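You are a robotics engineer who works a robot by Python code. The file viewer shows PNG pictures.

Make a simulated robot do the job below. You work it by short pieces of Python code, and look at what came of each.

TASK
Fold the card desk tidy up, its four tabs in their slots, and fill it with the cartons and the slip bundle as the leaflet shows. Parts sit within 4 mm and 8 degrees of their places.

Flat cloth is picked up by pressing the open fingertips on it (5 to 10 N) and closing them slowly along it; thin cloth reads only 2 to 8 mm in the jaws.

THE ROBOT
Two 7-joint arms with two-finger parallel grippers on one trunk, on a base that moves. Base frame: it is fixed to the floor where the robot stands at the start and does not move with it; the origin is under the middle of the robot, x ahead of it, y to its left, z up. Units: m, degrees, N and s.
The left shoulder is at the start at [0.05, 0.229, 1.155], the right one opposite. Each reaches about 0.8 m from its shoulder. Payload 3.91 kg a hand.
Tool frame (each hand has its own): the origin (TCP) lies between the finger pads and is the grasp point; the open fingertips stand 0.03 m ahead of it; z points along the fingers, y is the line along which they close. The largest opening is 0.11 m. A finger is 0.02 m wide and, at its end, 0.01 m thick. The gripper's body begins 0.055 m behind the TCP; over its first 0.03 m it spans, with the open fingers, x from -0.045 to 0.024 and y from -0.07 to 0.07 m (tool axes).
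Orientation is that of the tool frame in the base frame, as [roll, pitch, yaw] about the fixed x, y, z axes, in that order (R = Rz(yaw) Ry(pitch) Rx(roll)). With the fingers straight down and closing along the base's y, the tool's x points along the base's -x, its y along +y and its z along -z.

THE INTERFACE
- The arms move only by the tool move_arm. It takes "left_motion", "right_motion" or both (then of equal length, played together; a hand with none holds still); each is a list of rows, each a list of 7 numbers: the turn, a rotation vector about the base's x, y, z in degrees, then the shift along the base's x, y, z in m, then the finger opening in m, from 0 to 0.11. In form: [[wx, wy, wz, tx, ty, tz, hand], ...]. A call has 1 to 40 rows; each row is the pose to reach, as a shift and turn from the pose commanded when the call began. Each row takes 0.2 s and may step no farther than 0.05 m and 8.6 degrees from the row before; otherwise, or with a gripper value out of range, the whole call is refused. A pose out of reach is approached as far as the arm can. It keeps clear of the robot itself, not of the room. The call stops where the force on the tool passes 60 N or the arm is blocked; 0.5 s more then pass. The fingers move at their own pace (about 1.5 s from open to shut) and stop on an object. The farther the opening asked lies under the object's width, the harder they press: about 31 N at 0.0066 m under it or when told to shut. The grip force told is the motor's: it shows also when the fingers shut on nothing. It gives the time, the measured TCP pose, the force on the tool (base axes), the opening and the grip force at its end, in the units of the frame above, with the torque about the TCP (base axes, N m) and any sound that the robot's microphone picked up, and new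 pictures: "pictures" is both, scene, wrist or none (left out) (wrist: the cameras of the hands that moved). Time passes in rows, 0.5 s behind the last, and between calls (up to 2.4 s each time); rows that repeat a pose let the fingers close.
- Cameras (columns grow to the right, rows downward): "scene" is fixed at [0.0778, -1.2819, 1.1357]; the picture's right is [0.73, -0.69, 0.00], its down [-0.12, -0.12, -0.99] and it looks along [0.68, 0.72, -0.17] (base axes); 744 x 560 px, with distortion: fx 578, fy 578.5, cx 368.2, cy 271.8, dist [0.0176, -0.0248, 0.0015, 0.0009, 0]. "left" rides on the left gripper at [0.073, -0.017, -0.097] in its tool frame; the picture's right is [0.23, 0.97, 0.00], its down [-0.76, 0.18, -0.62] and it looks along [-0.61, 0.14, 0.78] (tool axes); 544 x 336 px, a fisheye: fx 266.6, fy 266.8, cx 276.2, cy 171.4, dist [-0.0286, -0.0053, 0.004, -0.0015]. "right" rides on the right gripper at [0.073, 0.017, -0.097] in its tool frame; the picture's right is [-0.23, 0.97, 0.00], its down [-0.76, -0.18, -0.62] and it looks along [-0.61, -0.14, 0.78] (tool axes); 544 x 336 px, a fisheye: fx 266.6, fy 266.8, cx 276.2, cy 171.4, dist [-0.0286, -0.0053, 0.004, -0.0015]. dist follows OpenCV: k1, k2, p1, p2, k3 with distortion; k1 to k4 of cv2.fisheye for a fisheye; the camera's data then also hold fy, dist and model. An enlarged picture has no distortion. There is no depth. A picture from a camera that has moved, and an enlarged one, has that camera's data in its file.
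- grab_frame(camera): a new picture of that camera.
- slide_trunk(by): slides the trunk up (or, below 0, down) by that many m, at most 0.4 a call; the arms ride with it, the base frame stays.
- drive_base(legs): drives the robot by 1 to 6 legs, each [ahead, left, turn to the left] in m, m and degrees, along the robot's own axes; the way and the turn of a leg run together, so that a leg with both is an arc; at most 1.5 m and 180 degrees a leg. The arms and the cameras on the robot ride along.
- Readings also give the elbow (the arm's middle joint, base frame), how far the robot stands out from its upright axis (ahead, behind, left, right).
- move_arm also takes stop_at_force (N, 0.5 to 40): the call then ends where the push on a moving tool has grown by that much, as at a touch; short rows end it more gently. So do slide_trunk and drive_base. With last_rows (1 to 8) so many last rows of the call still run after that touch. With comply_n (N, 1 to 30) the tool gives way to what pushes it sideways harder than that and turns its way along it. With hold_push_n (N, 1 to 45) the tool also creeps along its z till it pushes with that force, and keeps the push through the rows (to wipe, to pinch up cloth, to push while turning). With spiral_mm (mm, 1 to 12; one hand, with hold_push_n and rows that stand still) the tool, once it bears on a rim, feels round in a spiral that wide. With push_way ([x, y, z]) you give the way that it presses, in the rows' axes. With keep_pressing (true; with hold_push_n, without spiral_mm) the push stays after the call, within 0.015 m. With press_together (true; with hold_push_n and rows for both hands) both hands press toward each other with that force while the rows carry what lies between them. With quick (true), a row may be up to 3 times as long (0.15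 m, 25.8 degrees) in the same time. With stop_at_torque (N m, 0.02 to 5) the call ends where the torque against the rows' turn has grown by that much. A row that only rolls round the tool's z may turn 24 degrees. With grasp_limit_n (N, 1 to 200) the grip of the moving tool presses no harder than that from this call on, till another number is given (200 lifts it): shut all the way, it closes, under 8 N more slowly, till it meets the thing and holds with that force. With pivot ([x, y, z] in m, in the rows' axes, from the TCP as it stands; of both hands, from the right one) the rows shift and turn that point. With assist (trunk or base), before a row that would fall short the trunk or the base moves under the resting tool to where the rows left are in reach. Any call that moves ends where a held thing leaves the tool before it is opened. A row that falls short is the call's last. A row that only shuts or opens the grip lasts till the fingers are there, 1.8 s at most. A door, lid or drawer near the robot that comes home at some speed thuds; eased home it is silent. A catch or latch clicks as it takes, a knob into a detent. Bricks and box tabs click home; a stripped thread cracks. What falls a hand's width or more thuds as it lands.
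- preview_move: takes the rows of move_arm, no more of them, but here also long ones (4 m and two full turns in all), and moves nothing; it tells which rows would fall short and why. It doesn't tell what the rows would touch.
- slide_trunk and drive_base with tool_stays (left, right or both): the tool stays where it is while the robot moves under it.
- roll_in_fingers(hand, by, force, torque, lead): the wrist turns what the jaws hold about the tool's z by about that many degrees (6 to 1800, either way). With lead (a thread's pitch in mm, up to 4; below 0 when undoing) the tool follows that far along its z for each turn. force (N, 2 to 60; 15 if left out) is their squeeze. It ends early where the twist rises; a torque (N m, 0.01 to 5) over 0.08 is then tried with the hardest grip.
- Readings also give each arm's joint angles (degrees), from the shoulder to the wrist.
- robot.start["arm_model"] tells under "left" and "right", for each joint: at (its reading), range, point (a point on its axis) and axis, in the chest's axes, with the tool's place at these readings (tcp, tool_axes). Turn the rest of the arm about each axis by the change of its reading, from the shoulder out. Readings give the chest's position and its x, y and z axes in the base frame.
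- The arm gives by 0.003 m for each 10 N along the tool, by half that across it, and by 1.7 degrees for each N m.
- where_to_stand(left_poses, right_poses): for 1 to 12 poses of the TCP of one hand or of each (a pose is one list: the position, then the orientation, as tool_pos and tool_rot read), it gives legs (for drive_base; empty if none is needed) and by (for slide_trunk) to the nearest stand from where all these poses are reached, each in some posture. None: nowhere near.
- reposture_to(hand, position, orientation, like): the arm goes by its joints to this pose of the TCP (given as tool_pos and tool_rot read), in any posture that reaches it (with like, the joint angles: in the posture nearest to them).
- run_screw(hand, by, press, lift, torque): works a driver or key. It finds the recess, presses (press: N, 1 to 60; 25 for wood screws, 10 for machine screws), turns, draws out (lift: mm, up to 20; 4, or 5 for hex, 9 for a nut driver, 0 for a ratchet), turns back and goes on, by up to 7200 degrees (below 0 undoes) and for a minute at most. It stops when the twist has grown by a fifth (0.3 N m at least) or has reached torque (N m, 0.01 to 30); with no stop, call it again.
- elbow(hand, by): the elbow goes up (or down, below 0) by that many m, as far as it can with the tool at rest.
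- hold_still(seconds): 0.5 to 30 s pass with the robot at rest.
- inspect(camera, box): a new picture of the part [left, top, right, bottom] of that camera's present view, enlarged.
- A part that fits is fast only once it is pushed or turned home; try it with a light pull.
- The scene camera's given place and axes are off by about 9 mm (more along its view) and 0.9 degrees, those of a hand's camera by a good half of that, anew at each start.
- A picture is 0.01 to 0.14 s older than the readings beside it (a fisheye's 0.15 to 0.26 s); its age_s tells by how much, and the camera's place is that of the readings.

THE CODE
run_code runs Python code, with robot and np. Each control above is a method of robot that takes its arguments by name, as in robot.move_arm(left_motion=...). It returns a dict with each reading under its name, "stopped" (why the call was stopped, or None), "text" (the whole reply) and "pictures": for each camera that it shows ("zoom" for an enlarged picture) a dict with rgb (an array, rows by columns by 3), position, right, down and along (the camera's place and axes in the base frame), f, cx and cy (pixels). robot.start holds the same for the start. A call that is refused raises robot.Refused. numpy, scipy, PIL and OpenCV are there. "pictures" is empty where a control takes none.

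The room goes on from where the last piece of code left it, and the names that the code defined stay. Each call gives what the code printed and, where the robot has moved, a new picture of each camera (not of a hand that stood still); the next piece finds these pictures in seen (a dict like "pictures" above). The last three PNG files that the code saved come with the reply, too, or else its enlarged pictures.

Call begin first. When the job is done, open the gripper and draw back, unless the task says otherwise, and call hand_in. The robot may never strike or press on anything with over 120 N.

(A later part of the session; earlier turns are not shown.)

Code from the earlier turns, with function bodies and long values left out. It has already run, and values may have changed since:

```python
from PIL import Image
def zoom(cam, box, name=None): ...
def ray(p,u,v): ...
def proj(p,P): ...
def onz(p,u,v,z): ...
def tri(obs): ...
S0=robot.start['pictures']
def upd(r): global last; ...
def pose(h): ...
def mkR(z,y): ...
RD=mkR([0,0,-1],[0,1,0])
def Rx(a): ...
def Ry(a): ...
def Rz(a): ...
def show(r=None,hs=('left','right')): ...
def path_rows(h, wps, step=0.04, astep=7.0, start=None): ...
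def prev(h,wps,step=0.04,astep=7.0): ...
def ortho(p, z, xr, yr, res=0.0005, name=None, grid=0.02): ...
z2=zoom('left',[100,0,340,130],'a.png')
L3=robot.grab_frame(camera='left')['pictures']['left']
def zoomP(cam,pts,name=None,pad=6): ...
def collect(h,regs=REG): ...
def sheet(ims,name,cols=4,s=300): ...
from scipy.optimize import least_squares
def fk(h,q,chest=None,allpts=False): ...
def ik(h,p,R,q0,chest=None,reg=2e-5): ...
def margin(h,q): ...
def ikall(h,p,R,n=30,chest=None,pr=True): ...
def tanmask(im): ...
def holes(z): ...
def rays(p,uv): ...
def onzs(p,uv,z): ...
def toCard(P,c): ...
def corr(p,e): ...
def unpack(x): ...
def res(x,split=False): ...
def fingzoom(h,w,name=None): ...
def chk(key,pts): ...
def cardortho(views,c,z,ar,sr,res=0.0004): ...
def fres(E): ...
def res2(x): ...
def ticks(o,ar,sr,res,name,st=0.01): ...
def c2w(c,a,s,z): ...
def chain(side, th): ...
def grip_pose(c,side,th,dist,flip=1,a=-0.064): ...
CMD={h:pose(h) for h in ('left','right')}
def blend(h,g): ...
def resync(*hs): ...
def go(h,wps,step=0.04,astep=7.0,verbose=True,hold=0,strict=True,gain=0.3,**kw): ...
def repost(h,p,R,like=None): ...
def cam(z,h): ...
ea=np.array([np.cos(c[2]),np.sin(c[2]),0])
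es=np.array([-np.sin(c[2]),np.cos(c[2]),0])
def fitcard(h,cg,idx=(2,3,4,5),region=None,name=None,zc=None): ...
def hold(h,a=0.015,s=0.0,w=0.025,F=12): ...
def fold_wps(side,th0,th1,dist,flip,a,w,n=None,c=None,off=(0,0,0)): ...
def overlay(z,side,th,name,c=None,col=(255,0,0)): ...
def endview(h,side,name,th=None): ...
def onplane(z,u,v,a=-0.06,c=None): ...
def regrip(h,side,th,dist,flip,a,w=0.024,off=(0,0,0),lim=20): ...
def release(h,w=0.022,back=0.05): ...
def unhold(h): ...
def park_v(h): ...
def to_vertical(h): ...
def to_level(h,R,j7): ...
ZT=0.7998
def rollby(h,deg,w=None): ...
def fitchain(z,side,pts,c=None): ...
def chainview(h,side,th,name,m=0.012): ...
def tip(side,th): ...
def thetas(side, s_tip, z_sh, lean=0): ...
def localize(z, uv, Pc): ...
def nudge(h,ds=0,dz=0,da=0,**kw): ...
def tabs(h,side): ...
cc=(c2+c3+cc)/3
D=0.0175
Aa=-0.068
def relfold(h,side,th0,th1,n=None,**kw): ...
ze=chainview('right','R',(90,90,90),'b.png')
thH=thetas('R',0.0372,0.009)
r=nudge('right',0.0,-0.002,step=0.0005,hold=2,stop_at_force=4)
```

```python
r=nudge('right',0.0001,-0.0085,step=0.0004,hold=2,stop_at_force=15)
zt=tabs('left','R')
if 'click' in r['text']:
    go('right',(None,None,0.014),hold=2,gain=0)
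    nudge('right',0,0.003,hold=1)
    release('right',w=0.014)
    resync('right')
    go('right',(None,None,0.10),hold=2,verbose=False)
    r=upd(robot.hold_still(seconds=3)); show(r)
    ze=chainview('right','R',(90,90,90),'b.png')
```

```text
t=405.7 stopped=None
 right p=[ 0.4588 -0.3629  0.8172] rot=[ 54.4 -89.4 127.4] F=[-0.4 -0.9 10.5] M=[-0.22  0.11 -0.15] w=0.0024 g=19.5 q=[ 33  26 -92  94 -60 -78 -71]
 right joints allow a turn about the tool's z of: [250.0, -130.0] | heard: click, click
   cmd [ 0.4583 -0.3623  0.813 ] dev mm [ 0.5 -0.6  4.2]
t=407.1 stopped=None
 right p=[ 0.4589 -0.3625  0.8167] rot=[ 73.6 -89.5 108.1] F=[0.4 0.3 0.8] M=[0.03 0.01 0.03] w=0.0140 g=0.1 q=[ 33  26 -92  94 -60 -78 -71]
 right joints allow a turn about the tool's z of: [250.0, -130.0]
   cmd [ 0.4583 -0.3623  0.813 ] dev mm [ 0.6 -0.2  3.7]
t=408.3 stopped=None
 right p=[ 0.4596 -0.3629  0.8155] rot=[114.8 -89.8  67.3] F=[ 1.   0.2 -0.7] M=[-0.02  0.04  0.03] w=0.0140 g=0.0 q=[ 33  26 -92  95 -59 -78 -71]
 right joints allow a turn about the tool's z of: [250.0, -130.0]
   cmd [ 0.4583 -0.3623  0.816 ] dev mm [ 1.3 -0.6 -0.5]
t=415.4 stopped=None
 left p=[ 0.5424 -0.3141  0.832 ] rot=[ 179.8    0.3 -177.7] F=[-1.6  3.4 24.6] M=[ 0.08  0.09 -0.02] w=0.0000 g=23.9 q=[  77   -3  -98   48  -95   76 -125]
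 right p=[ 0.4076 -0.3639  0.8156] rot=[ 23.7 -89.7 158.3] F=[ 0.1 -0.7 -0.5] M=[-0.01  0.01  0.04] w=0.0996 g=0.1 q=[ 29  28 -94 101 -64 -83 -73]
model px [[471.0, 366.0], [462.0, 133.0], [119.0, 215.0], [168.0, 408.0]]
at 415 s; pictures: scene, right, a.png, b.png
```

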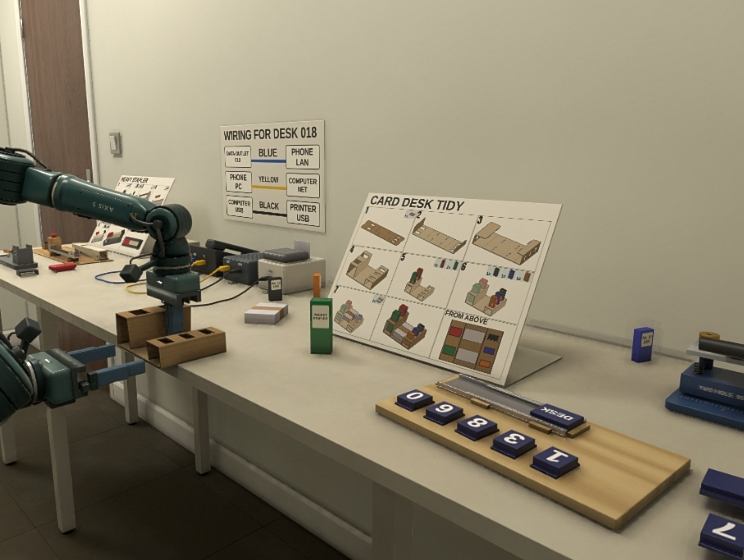

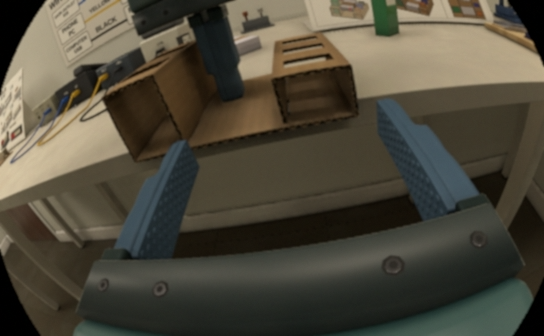

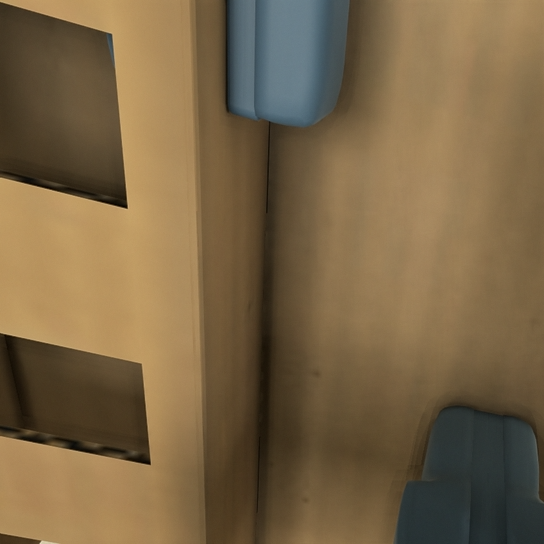

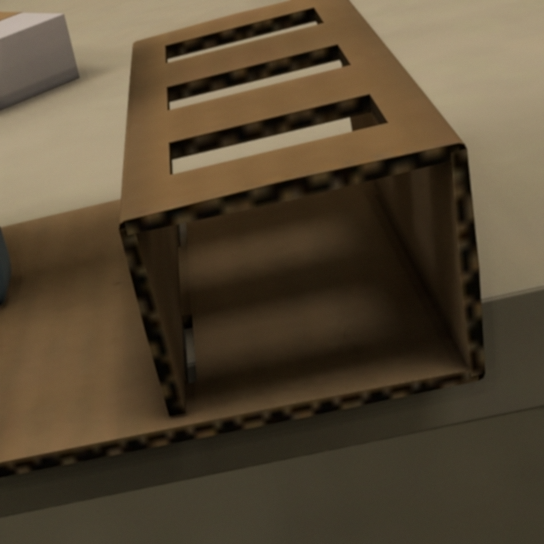

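```python
fitchain(ze,'R',[(478,374),(459,151),(127,228),(177,413)])
print('legs',onz(S0['scene'],202,473,0),onz(S0['scene'],66,531,0),onz(S0['scene'],131,422,0))
go('right',(None,None,0.03),verbose=False)
p,R=CMD['right']; go('right',([0.39,-0.46,0.86],R,0.03),verbose=False)
to_vertical('right')
p,R=CMD['left']
go('left',[(p,None,None)]*8,hold_push_n=8,keep_pressing=True)
p,R=CMD['left']
prev('left',(p+0.055*ea,R,None))
r=go('left',[(p,None,None),(p+0.055*ea,None,None)],step=0.002,hold_push_n=8,keep_pressing=True)
```

```text
[-84.1  -1.6] [-82.7  31.6] [-37.8  31.9] [-38.4   0.9] 
len [33.3 44.9 31. ] dir [ 92.5 179.7 271.1]
legs [1.0259 0.6456 0.    ] [0.5347 0.6131 0.    ] [1.0087 1.2911 0.    ]
t=424.8 stopped=None
 right p=[ 0.3806 -0.5946  1.0186] rot=[-179.9    0.1 -179.8] F=[ 0.1  0.  -0.1] M=[0.01 0.   0.  ] w=0.0303 g=0.0 q=[  96   70  -89  120  -85   95 -131]
t=426.6 stopped=None
 left p=[ 0.5415 -0.3141  0.8325] rot=[ 180.     0.1 -177.7] F=[2.8 1.1 7.7] M=[ 0.02 -0.03  0.01] w=0.0000 g=24.0 q=[  78   -2  -99   49  -94   76 -125]
 left joints allow a turn about the tool's z of: [40.0, -300.0]
   cmd [ 0.5415 -0.3141  0.8325] dev mm [0. 0. 0.]
left hand would fall short: row 2 (row 2: joint 2, 4 at its end (1 is at the shoulder); short by 0.008 m and 0.0 degrees; the last pose is in reach with the trunk moved by -0.05 m; with assist the robot looks for a place from which the rows are in reach)
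t=432.2 stopped=None
 left p=[ 0.5879 -0.3107  0.8338] rot=[ 179.9    0.  -177.9] F=[-2.6 -0.1  8.7] M=[-0.04  0.05  0.04] w=0.0000 g=24.1 q=[  75  -19  -96   11  -91   76 -148]
 left hand out of reach, approached as far as the arm can: row 27 (row 27: the arm is stretched; short by 0.002 m and 0.0 degrees) | left joints allow a turn about the tool's z of: [0.0, 0.0]
   cmd [ 0.5879 -0.3107  0.8338] dev mm [0. 0. 0.]
Traceback (most recent call last):
  File "code68", line 11, in <module>
    r=go('left',[(p,None,None),(p+0.055*ea,None,None)],step=0.002,hold_push_n=8,keep_pressing=True)
  File "code24", line 22, in go
    if strict and bad: raise RuntimeError('move fell short')
                       ^^^^^^^^^^^^^^^^^^^^^^^^^^^^^^^^^^^^^
RuntimeError: move fell short
at 432 s; pictures: scene, right, left
```

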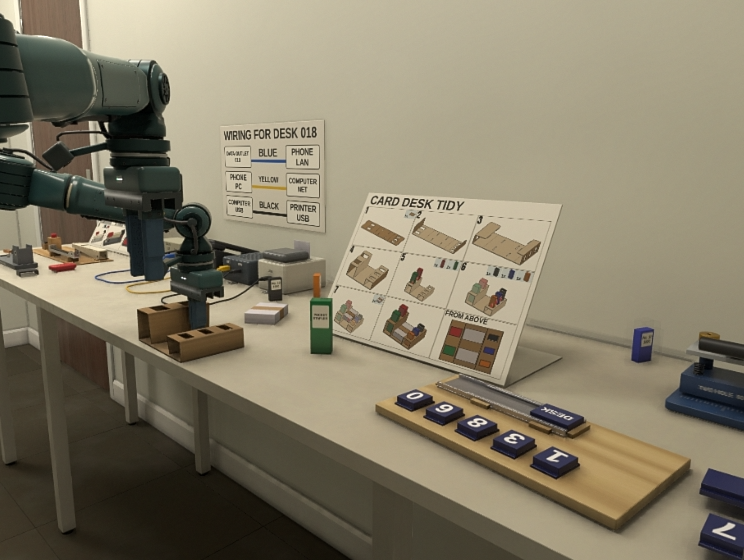

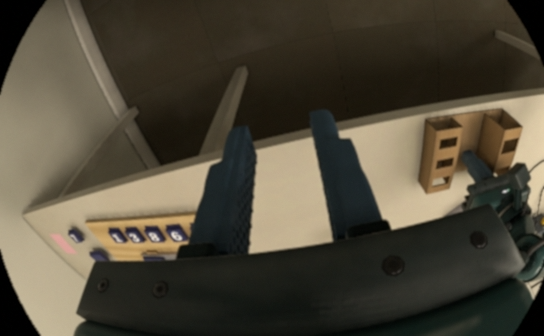

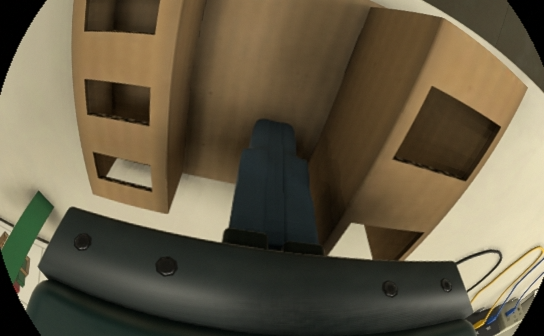

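```python
p,R=CMD['left']
go('left',[(p+[-0.001,0,0.004],R,None),(p+[-0.01,0,0.03],R,None),(p+[-0.04,0,0.10],R,None)],step=0.01)
park_v('left')
go('right',([0.40,-0.60,0.98],Ry(40)*RD,0.11),hold=3)
```

```text
t=435.0 stopped=None
 left p=[ 0.5486 -0.3123  0.9296] rot=[ 179.9    0.1 -177.9] F=[-0.6  0.5  0.1] M=[0.   0.   0.01] w=0.0000 g=24.2 q=[  87    0  -94   55  -90   84 -123]
 left joints allow a turn about the tool's z of: [40.0, -290.0]
   cmd [ 0.5481 -0.3112  0.9325] dev mm [ 0.5 -1.1 -2.9]
t=440.1 stopped=None
 right p=[ 0.4004 -0.6001  0.9816] rot=[-179.9  -40.1  179.7] F=[ 0.2 -0.2 -0.3] M=[ 0.01 -0.01  0.01] w=0.1105 g=0.1 q=[  92   50 -101   84  -65  114 -144]
 right joints allow a turn about the tool's z of: [330.0, -30.0]
   cmd [ 0.4001 -0.6     0.9805] dev mm [ 0.3 -0.1  1.1]
at 440 s; pictures: scene, right, left
```

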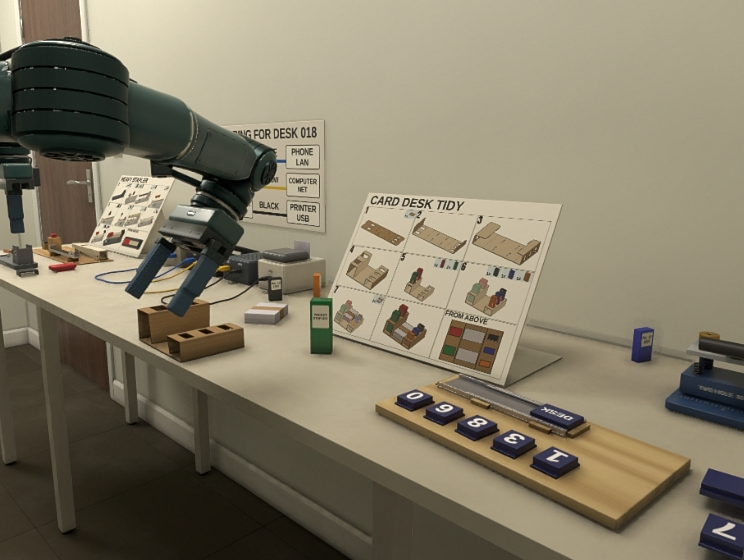

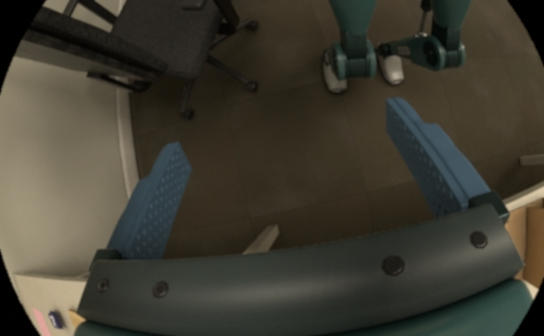

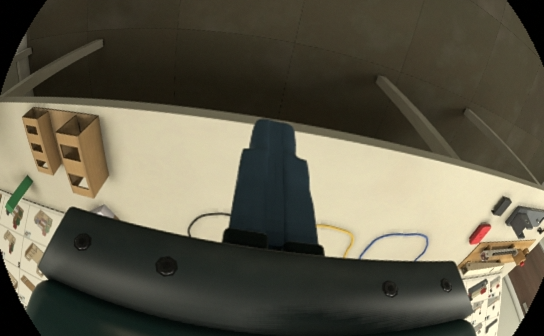

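```python
Rv=cam(seen['right'],'right')
ortho(Rv,0.03,(-0.5,0.8),(-1.6,0.1),0.002,'a.png',grid=0.1)
print(onz(Rv,272,228,0),onz(Rv,187,115,0.03),onz(Rv,250,87,0.03),onz(Rv,252,25,0.03),onz(Rv,337,92,0.0),onz(Rv,396,83,0.0))
go('right',[([0.40,-0.62,0.98],RD,0.11)],verbose=False)
go('right',[([0.38,-0.62,0.95],Rz(100)*RD,0.11)],verbose=True,strict=False) if False else None
prev('right',[([0.36,-0.62,0.98],Rz(-90)*RD,0.11),([0.36,-0.62,0.98],Rz(-170)*RD,0.11),([0.33,-0.60,0.98],Rz(-200)*Ry(-25)*RD,0.11)])
```

```text
[ 0.6011 -0.8034  0.    ] [ 0.0467 -1.0902  0.03  ] [-0.0028 -0.7826  0.03  ] [-0.3152 -0.7246  0.03  ] [ 0.0889 -0.4258  0.    ] [ 0.0885 -0.1518  0.    ]
right hand would fall short: row 28, 29, 30, 31 (row 28: joint 7 at its end (1 is at the shoulder); short by 0.002 m and 139.0 degrees; another posture of the arm reaches the last pose; with assist the robot looks for a place from which the rows are in reach)
at 442 s; pictures: scene, right, a.png
```

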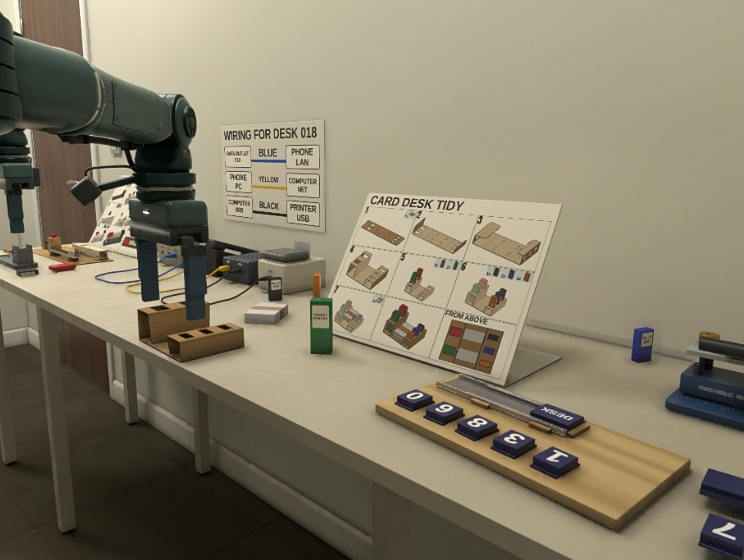

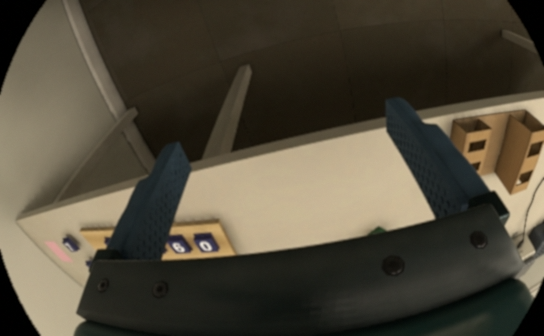

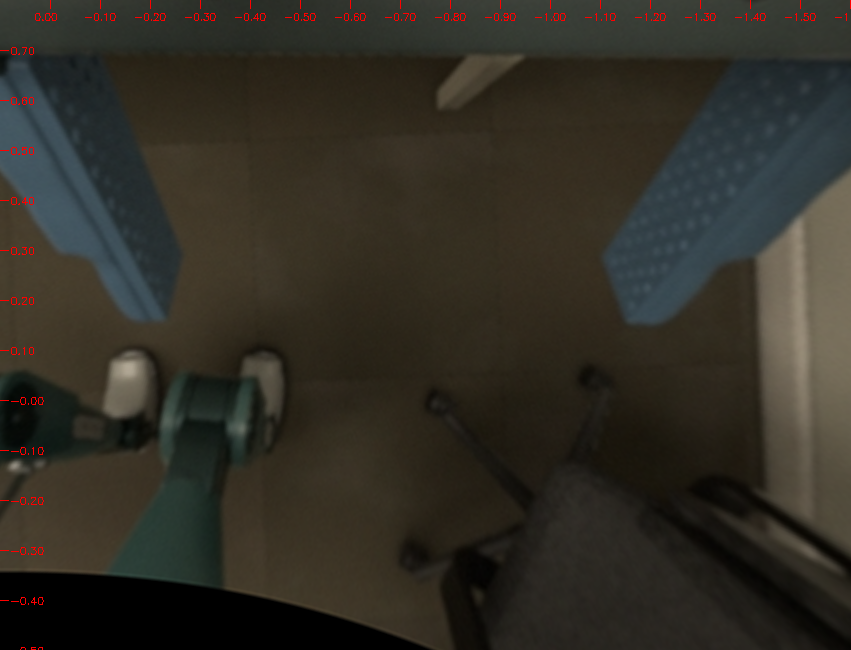

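```python
go('right',[([0.42,-0.66,1.02],Rz(-100)*RD,0.11)],hold=2)
Rw1=cam(robot.grab_frame(camera='right')['pictures']['right'],'right'); Image.fromarray(Rw1['rgb'][::-1,::-1]).resize((1088,672)).save('a.png')
go('right',[([0.40,-0.62,1.0],Rz(-190)*RD,0.11)],hold=2)
Rw2=cam(robot.grab_frame(camera='right')['pictures']['right'],'right'); Image.fromarray(Rw2['rgb'][::-1,::-1]).resize((1088,672)).save('b.png')
go('right',[([0.36,-0.58,1.0],Rz(-225)*Ry(-30)*RD,0.11)],hold=2)
Rw3=cam(robot.grab_frame(camera='right')['pictures']['right'],'right'); Image.fromarray(Rw3['rgb'][::-1,::-1]).resize((1088,672)).save('c.png')
```

```text
t=445.4 stopped=None
 right p=[ 0.4194 -0.66    1.0214] rot=[-179.9   -0.4   79.7] F=[-0.1  0.4  0. ] M=[0.03 0.01 0.  ] w=0.1105 g=0.0 q=[101  73 -96 107 -86  93 -46]
 right joints allow a turn about the tool's z of: [210.0, -120.0]
   cmd [ 0.4198 -0.66    1.0204] dev mm [-0.4  0.   1. ]
t=448.4 stopped=None
 right p=[ 0.4    -0.6185  1.0011] rot=[-179.9   -0.1  -10.3] F=[-0.1  0.5  0.7] M=[0.01 0.   0.01] w=0.1105 g=0.0 q=[ 98  72 -96 115 -87  90  53]
 right joints allow a turn about the tool's z of: [120.0, -220.0]
   cmd [ 0.4    -0.6196  1.0003] dev mm [0.  1.  0.8]
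t=450.3 stopped=None
 right p=[ 0.3589 -0.5806  0.9997] rot=[-179.9   30.2  -45. ] F=[ 0.1  0.3 -0.2] M=[ 0.02 -0.02 -0.03] w=0.1105 g=0.1 q=[ 95  71 -98 106 -60  92  80]
 right joints allow a turn about the tool's z of: [90.0, -250.0]
   cmd [ 0.3597 -0.5802  0.9999] dev mm [-0.8 -0.4 -0.2]
at 450 s; pictures: scene, right, a.png, b.png, c.png
```

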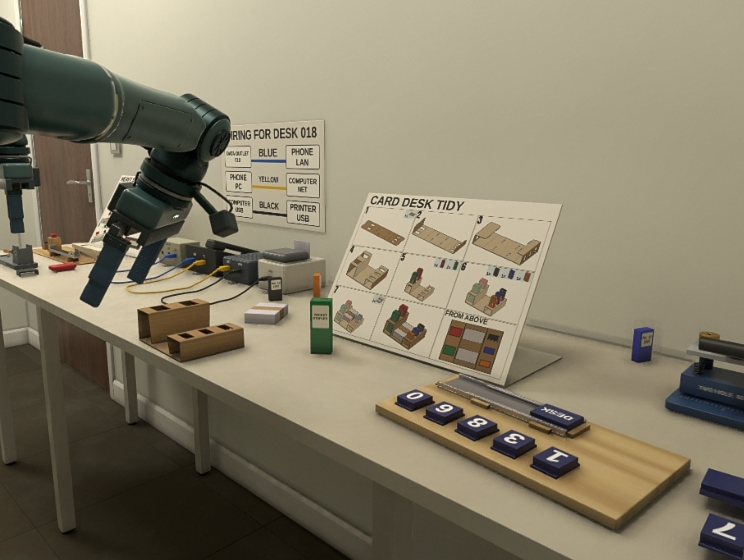

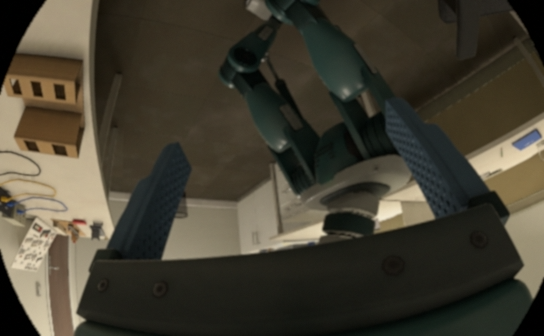

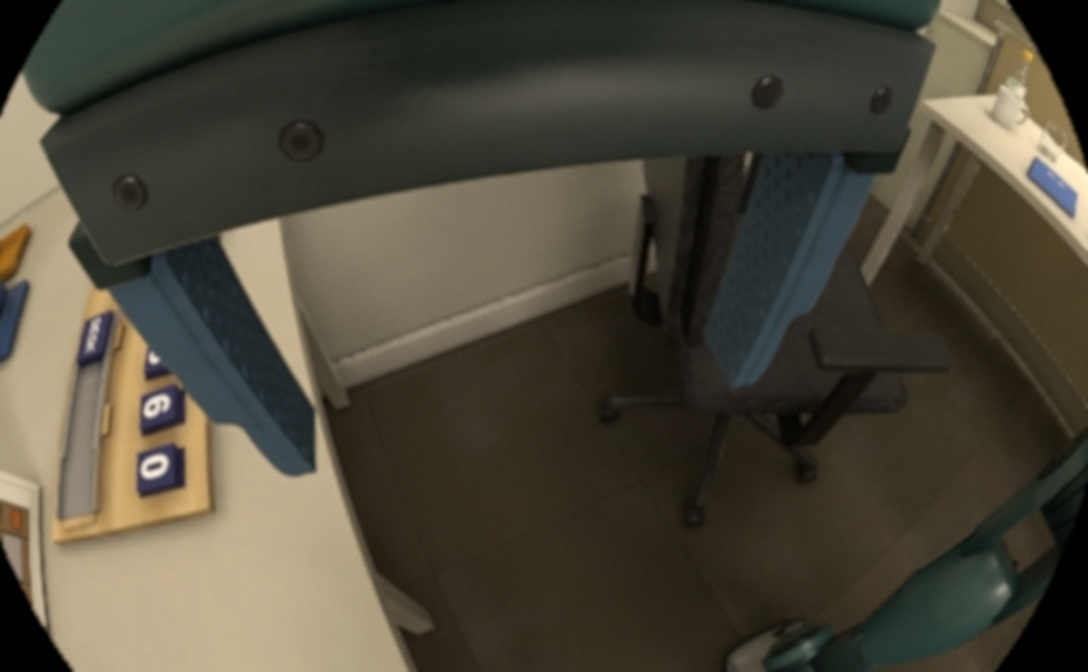

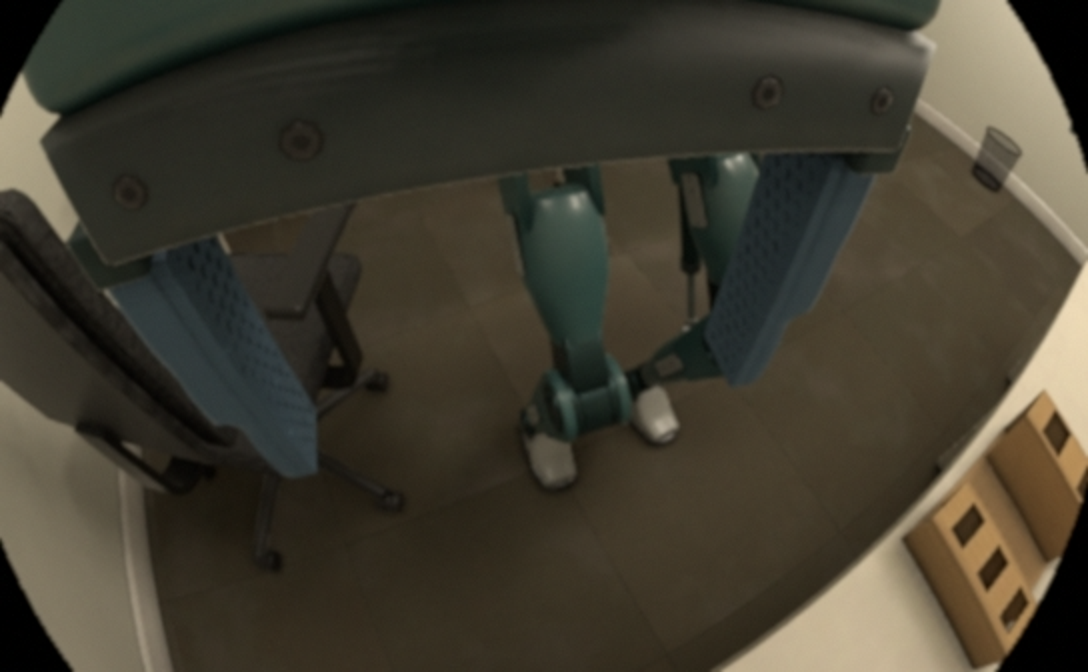

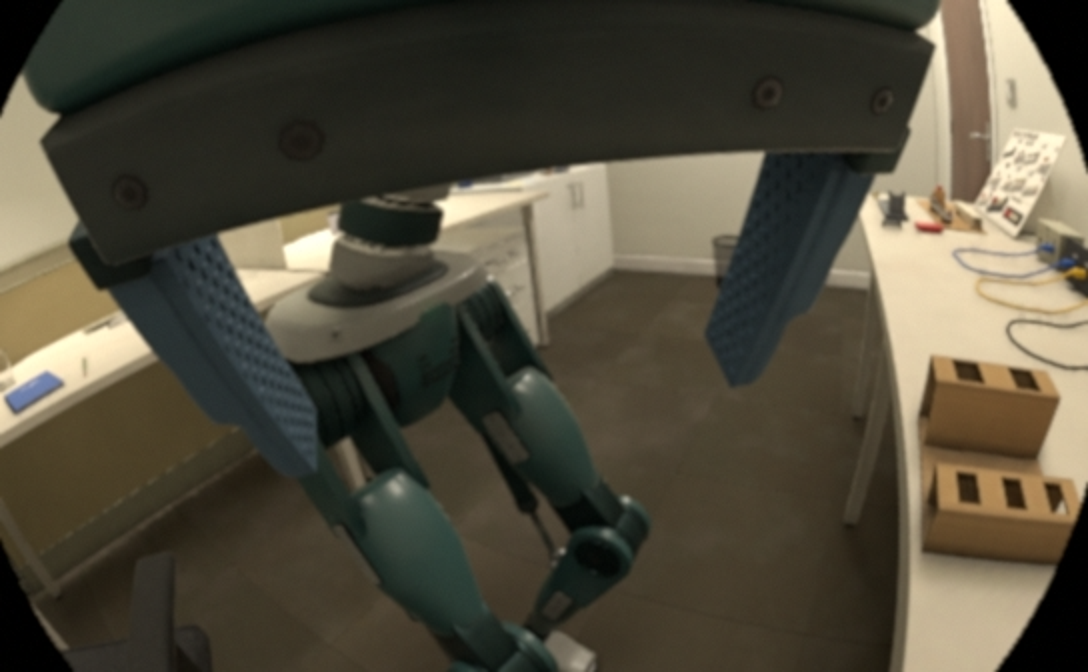

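```python
def fl(x,y): return (543.5-x/2,335.5-y/2)
print('armrest rear',tri([(Rw1,*fl(818,350)),(Rw2,*fl(285,315))]))
print('back low corner',tri([(Rw1,*fl(695,342)),(Rw2,*fl(235,440))]))
print('back bracket',tri([(Rw1,*fl(645,198)),(Rw2,*fl(82,430))]))
print('R knee',tri([(Rw2,*fl(600,400)),(Rw3,*fl(515,650))]))
go('right',[([0.40,-0.62,1.02],Rz(-130)*RD,0.11)],verbose=False)
go('right',[([0.38,-0.60,1.03],RD,0.11)])
for nm,P in (('blue',[1.10,-0.89,0.85]),('red',[1.02,-0.46,0.88]),('orange',[0.96,-0.19,0.85])):
    for t in (20,45,65):
        e=list((Ry(-t)*RD).as_euler('xyz',degrees=True))
        h='left' if nm=='orange' else 'right'
        r=robot.where_to_stand(**{h+'_poses':[P+[float(x) for x in e]]}); print(nm,t,r['text'][:200])
```

```text
armrest rear (array([ 0.025 , -0.7597,  0.6715]), [0.0005, 0.0005])
back low corner (array([ 0.1123, -0.8685,  0.6005]), [0.0023, 0.0023])
back bracket (array([ 0.0689, -1.0747,  0.6611]), [0.0018, 0.0018])
R knee (array([ 0.2472, -0.4914,  0.6747]), [0.0102, 0.0102])
t=457.9 stopped=None
 right p=[ 0.3799 -0.6005  1.0296] rot=[ 179.9    0.2 -179.7] F=[-0.4 -0.4  1.4] M=[-0.01 -0.01  0.  ] w=0.1105 g=0.1 q=[  96   72  -88  120  -84   96 -132]
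 right joints allow a turn about the tool's z of: [300.0, -40.0]
   cmd [ 0.38   -0.6001  1.0299] dev mm [-0.1 -0.4 -0.3]
blue 20 legs: None
by: None
blue 45 legs: [[0.3, -0.3, 0.0], [0.0, 0.0, 30.0]]
by: -0.2
blue 65 legs: [[0.3, -0.3, 0.0], [0.0, 0.0, 30.0]]
by: -0.2
red 20 legs: [[0.3, 0.0, 0.0], [0.0, 0.0, 30.0]]
by: -0.1
red 45 legs: [[0.3, 0.0, 0.0], [0.0, 0.0, 15.0]]
by: -0.1
red 65 legs: [[0.3, 0.0, 0.0], [0.0, 0.0, 15.0]]
by: 0.0
orange 20 legs: [[0.3, -0.075, 0.0], [0.0, 0.0, -15.0]]
by: -0.1
orange 45 legs: [[0.3, -0.075, 0.0]]
by: -0.1
orange 65 legs: [[0.3, 0.0, 0.0]]
by: -0.1
at 458 s; pictures: scene, right
```

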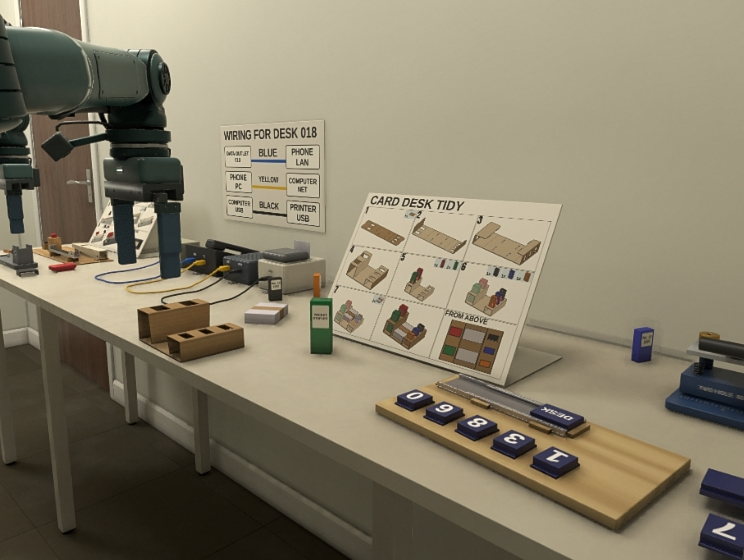

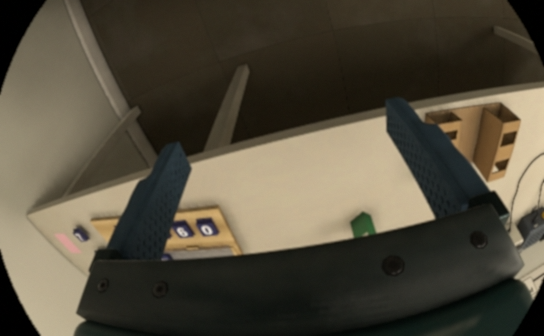

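```python
def drive(legs,**kw):
    r=upd(robot.drive_base(legs=legs,**kw)); resync(); print(r['stopped'],r['robot x, y, heading'],r['chest position'],r['stands out'],[l for l in r['text'].split('\n') if 'heard' in l or 'bump' in l]); return r
def trunk(by,**kw):
    r=upd(robot.slide_trunk(by=by,**kw)); resync(); print(r['stopped'],r['chest position'],r['trunk travel left (down, up)'],r['stands out']); return r
go('left',(None,None,0.11),verbose=False)
drive([[0.2,0,0]])
go('left',[([0.72,-0.15,1.02],RD,0.11),([0.84,-0.24,1.0],Ry(-15)*RD,0.11)],hold=3)
def boxpts(x,y,r,z0,z1): return [[x+i*r,y+j*r,zz] for i in(-1,1) for j in(-1,1) for zz in (z0,z1)]
OBJ=dict(red=(1.02,-0.455,0.035,0.90),orange=(0.96,-0.19,0.03,0.86),black=(0.865,-0.148,0.03,0.86),bundle=(0.78,-0.275,0.06,0.83),green=(0.72,-0.485,0.035,0.90),blue=(1.1,-0.89,0.04,0.86))
SH={k:[] for k in OBJ}
def shot(h,k,name=None):
    x,y,r_,zt_=OBJ[k]; z=cam(zoomP(h,boxpts(x,y,r_,ZT,zt_),name,pad=0),h); SH[k].append(z); return z
shot('left','red','a.png');shot('left','orange','b.png');shot('left','black','c.png');
```

```text
None [0.2003, -0.2963, 0.3] [0.1997, -0.2915, 1.1693] [0.429, 0.295, 0.576, 0.58] []
t=464.4 stopped=None
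 left p=[ 0.8404 -0.241   1.0011] rot=[ 179.9   15.1 -179.8] F=[-0.2  0.3 -0.4] M=[-0.03 -0.03 -0.01] w=0.1099 g=0.0 q=[  93    6  -93   49  -96   79 -136]
 left joints allow a turn about the tool's z of: [30.0, -310.0]
   cmd [ 0.8401 -0.2403  1.0003] dev mm [ 0.3 -0.7  0.8]
at 464 s; pictures: scene, right, left, a.png, b.png, c.png
```

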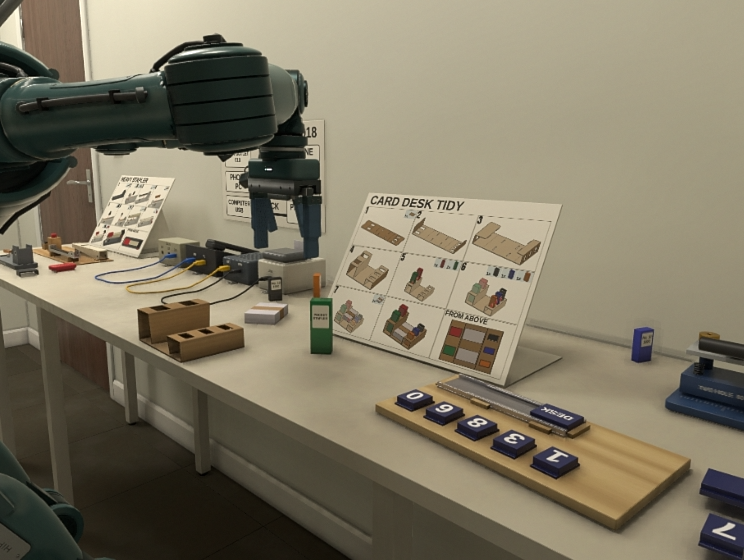

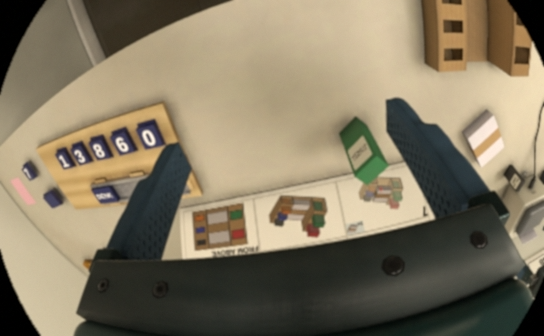

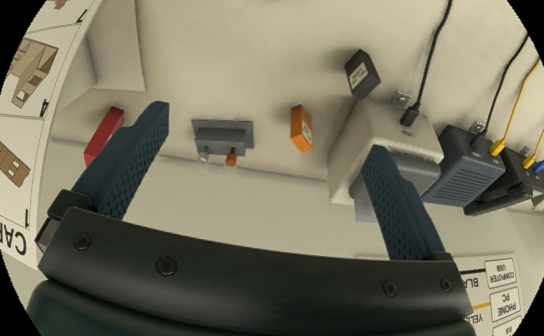

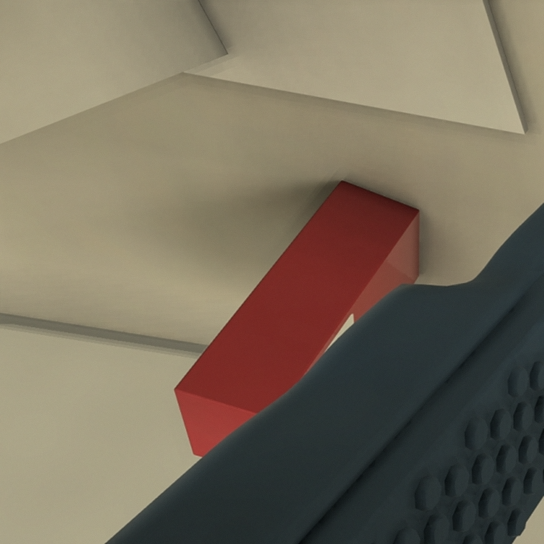

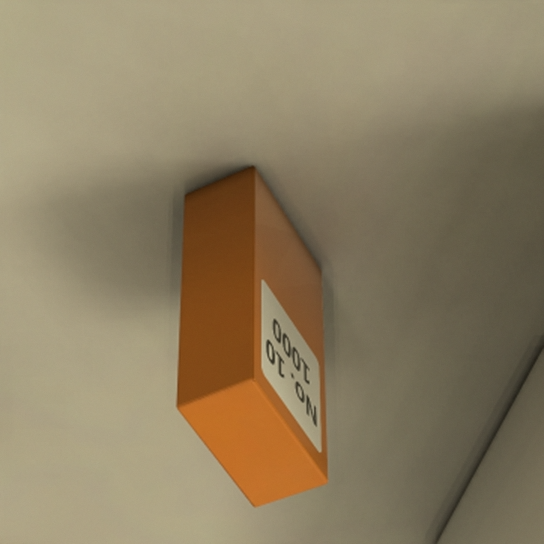

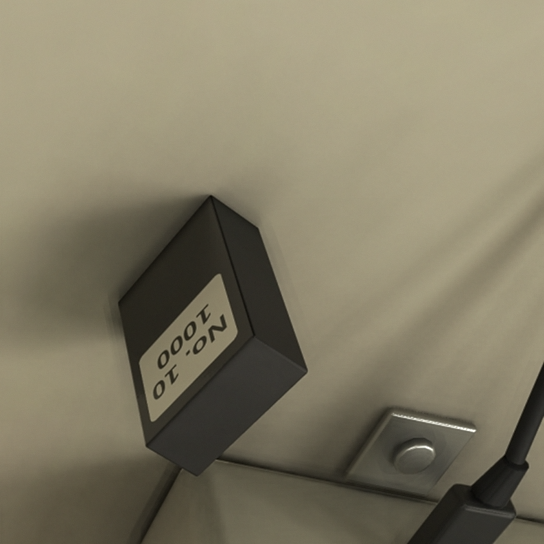

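```python
def corners(b,z0=None):
    x,y,yaw,L,Wd,H=b; z0=ZT if z0 is None else z0
    return np.array([Rz(yaw).apply([i*L/2,j*Wd/2,0])+[x,y,z0+k*H] for k in (0,1) for i,j in ((1,1),(-1,1),(-1,-1),(1,-1))])
def fitbox(views,dims0,fix=False,z0=None):
    # views: (cam,top px list,bottom px list)
    z0=ZT if z0 is None else z0
    z,top,bot=views[0]; P=np.mean([onz(z,u,v,z0+dims0[2]) for u,v in top],0); best=None
    for yaw in range(0,180,30):
        def f(x):
            b=np.r_[x[:3],dims0] if fix else x; C=corners(b,z0); out=[]
            for z,top,bot in views:
                uv=proj(z,C); s=np.linalg.norm(C.mean(0)-z['position'])/z['f']*1000
                for pts,sl in ((bot,uv[:4]),(top,uv[4:])):
                    for q in pts:
                        d=sl-np.array(q); out+=list(d[np.argmin(np.linalg.norm(d,axis=1))]*s)
            return np.array(out)
        x0=np.r_[P[:2],yaw] if fix else np.r_[P[:2],yaw,dims0]
        s=least_squares(f,x0,x_scale=[.001,.001,1]+([] if fix else [.001]*3))
        if best is None or s.cost<best.cost: best=s
    b=np.r_[best.x[:3],dims0] if fix else best.x.copy(); b[3:]=np.abs(b[3:])
    if b[3]<b[4]: b[[3,4]]=b[[4,3]]; b[2]+=90
    b[2]=(b[2]+90)%180-90
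    print('box xy',b[:2],'yaw %.1f'%b[2],'dims',(b[3:]*1000).round(1),'rms %.2f'%np.sqrt(np.mean(best.fun**2))); return b
B={}
B['orange']=fitbox([(SH['orange'][0],[(176,406),(253,379),(327,483),(254,507)],[(186,194),(255,166),(321,268)])],[0.028,0.013,0.055])
B['black']=fitbox([(SH['black'][0],[(254,335),(307,371),(197,476),(146,446)],[(211,195),(258,227),(118,302)])],[0.028,0.013,0.055])
B['red']=fitbox([(SH['red'][0],[(174,390),(194,455)],[(342,181),(419,209),(419,274)])],[0.035,0.022,0.095])
go('left',[([0.76,-0.28,0.96],RD,0.11)],hold=3,verbose=False)
shot('left','bundle','a.png');
go('right',[([0.66,-0.50,1.0],RD,0.11)],hold=3,verbose=False)
shot('right','green','b.png');
```

```text
box xy [ 0.9712 -0.1853] yaw 43.8 dims [29.3 14.6 55.9] rms 0.22
box xy [ 0.873  -0.1479] yaw -16.7 dims [29.7 14.4 55.7] rms 0.19
box xy [ 1.0329 -0.4715] yaw -62.0 dims [29.4 29.2 95.5] rms 6.32
at 467 s; pictures: scene, right, left, a.png, b.png
```

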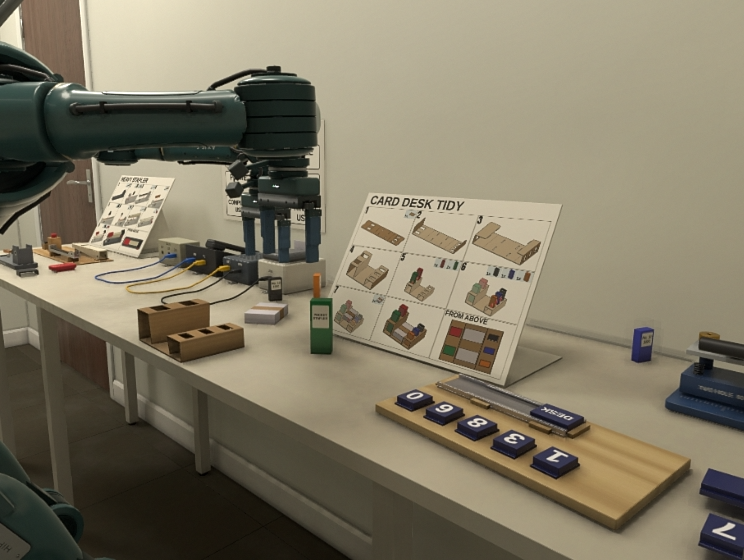

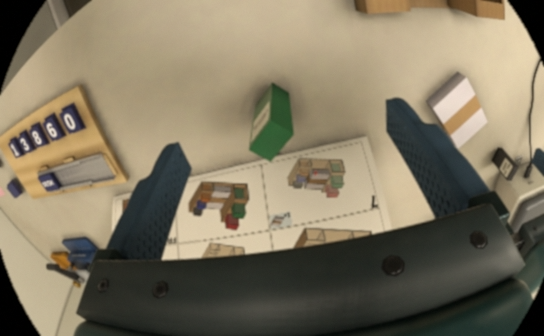

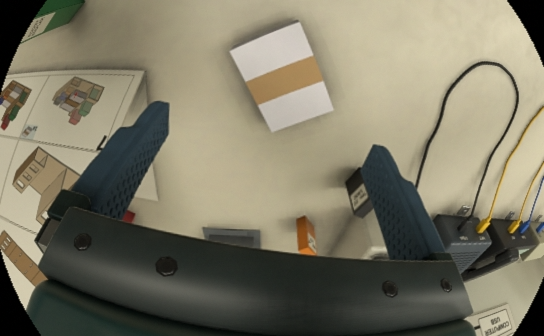

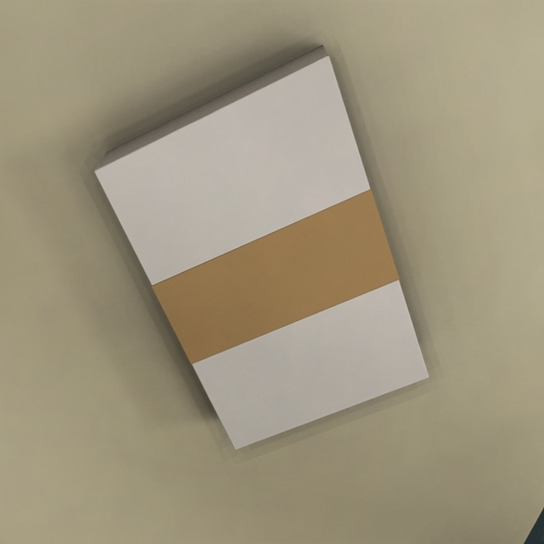

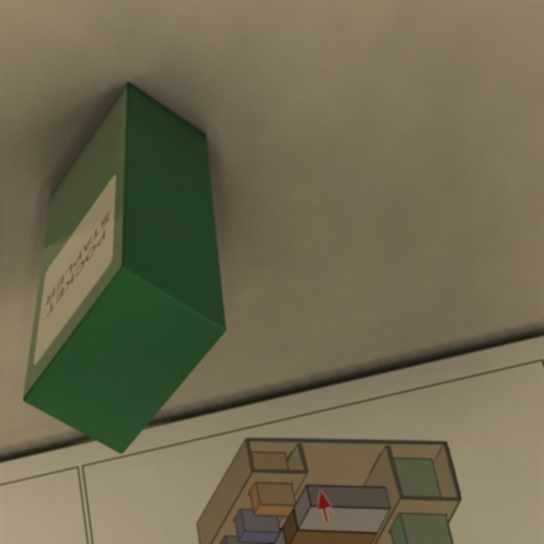

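```python
B['green']=fitbox([(SH['green'][0],[(122,267),(226,329),(122,453),(24,399)],[(128,82),(206,134),(51,194)])],[0.036,0.0236,0.095])
zb=zoom('scene',[235,292,300,335],'a.png')
B['red']=fitbox([(SH['red'][0],[(174,390),(194,455)],[(342,181),(419,209),(419,274)]),(cam(z2,'left'),[(146,322),(170,328),(170,344),(147,338)],[(170,255),(192,261)])],B['green'][3:],fix=True)
Ln=cam(seen['left'],'left'); Rn=cam(seen['right'],'right')
print('leaflet bottom left',onz(Ln,143,69,ZT),onz(Rn,366,137,ZT),'bottom right',onz(Rn,113,196,ZT),'foot back',onz(SH['red'][0],524,132,ZT+0.002),onz(SH['red'][0],228,53,ZT+0.002))
sc=S0['scene']
print('scene: bl',onz(sc,326,335,ZT),'br',onz(sc,504,386,ZT),'foot',onz(sc,562,357,ZT),'green',onz(sc,321,352,ZT),'blue',onz(sc,641,360,ZT))
print('top left',tri([(sc,369,193),(cam(z2,'left'),118,434)]))
ortho(cam(L3,'left'),ZT,(0.7,1.2),(-0.6,0.05),0.0007,'b.png',grid=0.05);
```

```text
box xy [ 0.7125 -0.5168] yaw -48.0 dims [35.1 23.3 93.5] rms 0.22
box xy [ 1.0353 -0.471 ] yaw -53.5 dims [35.1 23.3 93.5] rms 7.31
leaflet bottom left [ 0.7852 -0.4133  0.7998] [ 0.7902 -0.4089  0.7998] bottom right [ 0.8041 -0.8285  0.7998] foot back [ 0.9776 -0.401   0.8018] [ 0.9718 -0.4836  0.8018]
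scene: bl [ 0.8142 -0.3753  0.7998] br [ 0.836  -0.7939  0.7998] foot [ 1.0382 -0.784   0.7998] green [ 0.7344 -0.4579  0.7998] blue [ 1.1266 -0.8897  0.7998]
top left (array([ 0.9172, -0.3921,  1.0805]), [0.0108, 0.0108])
at 467 s; pictures: a.png, b.png
```

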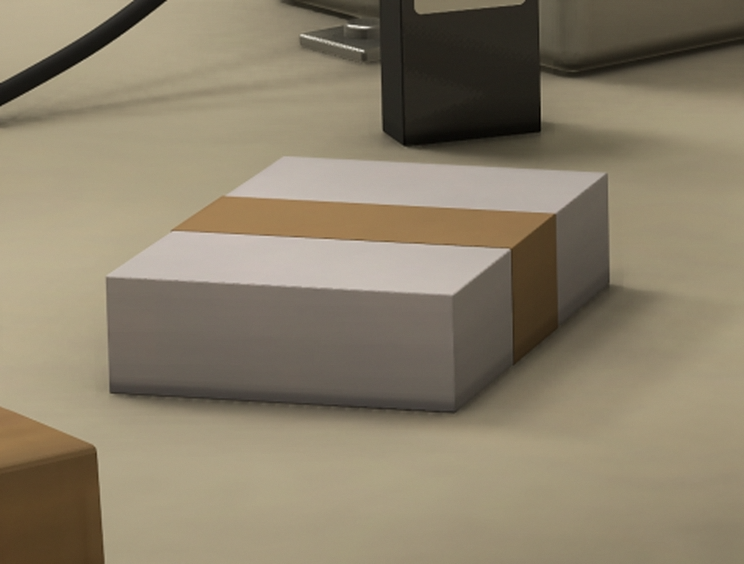

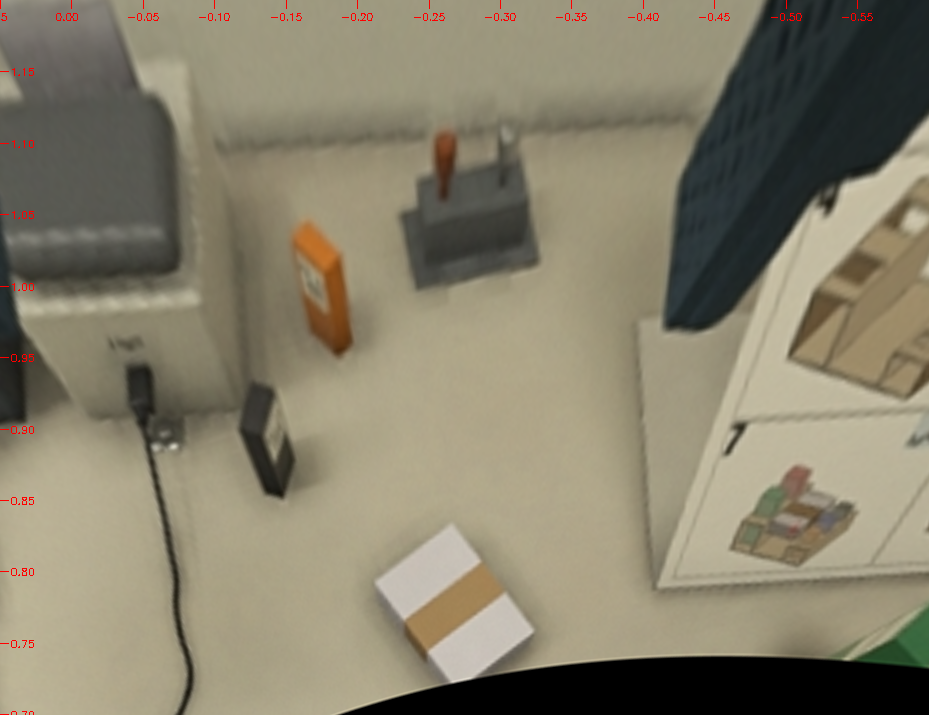

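```python
B['bundle']=fitbox([(SH['bundle'][0],[(94,171),(329,56),(429,377),(236,450)],[(106,153),(322,45)])],[0.095,0.065,0.022])
go('right',[([0.55,-0.58,1.04],RD,0.11)],verbose=False)
go('left',[([0.68,-0.15,1.02],RD,0.11)],verbose=False)
drive([[0.09,0,0]])
def TR(yaw,tilt,roll=0): return Rz(yaw)*Ry(-tilt)*RD*Rz(roll)
prev('left',[([0.95,-0.28,1.02],TR(-25,15),0.11)])
go('left',[([0.95,-0.28,1.02],TR(-25,15),0.11)],hold=3)
OBJ['red']=(1.035,-0.465,0.03,0.91)
shot('left','red','a.png');
```

```text
box xy [ 0.7664 -0.2684] yaw 36.5 dims [90.8 64.7 21.6] rms 0.09
None [0.2887, -0.2905, 0.2] [0.2907, -0.2902, 1.1682] [0.527, 0.295, 0.451, 0.582] []
every row is in reach
t=473.1 stopped=None
 left p=[ 0.9511 -0.2801  1.0199] rot=[-179.9   15.   154.9] F=[ 0.4 -0.5 -0.5] M=[-0.01 -0.04 -0.03] w=0.1099 g=0.2 q=[  93   -6  -87   27  -93   79 -172]
 left joints allow a turn about the tool's z of: [0.0, -340.0]
   cmd [ 0.9503 -0.28    1.02  ] dev mm [ 0.8 -0.1 -0.1]
at 473 s; pictures: scene, right, left, a.png
```

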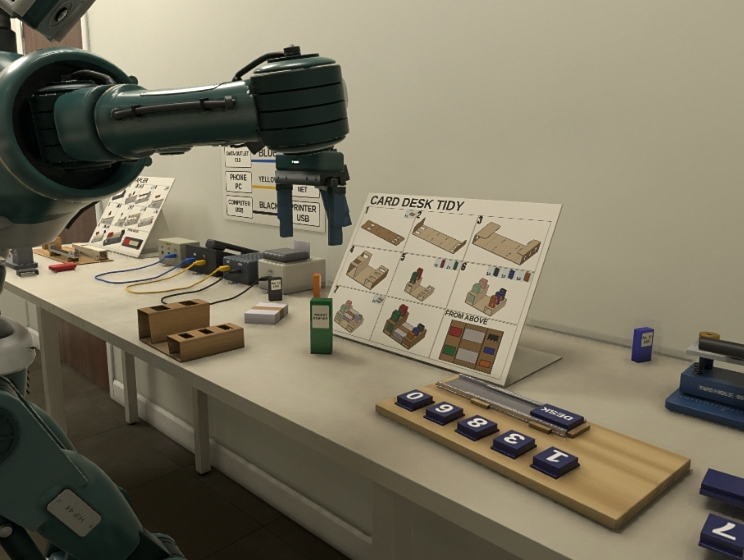

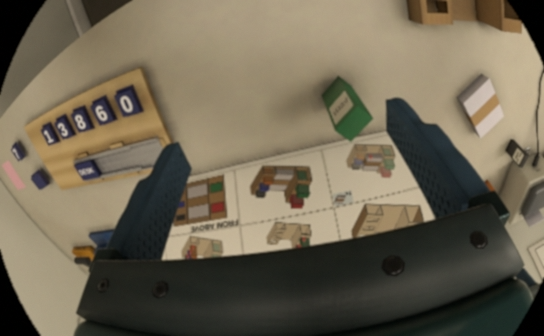

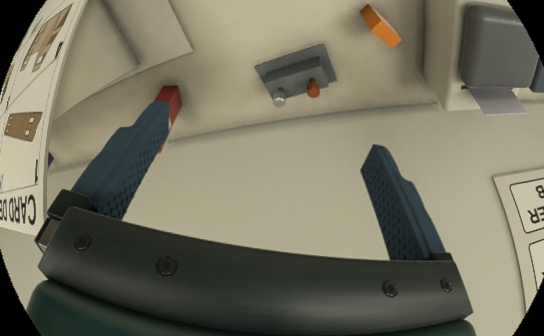

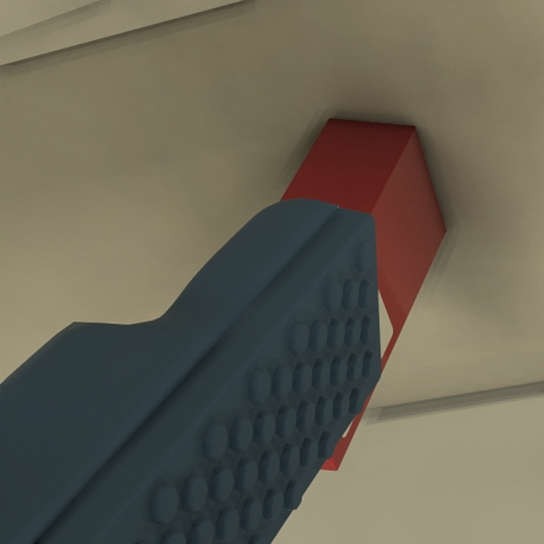

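```python
go('left',(None,None,0.004),hold=2,verbose=False)
SH['red'].pop(); shot('left','red','a.png');
```

```text
at 478 s; pictures: scene, left, a.png
```

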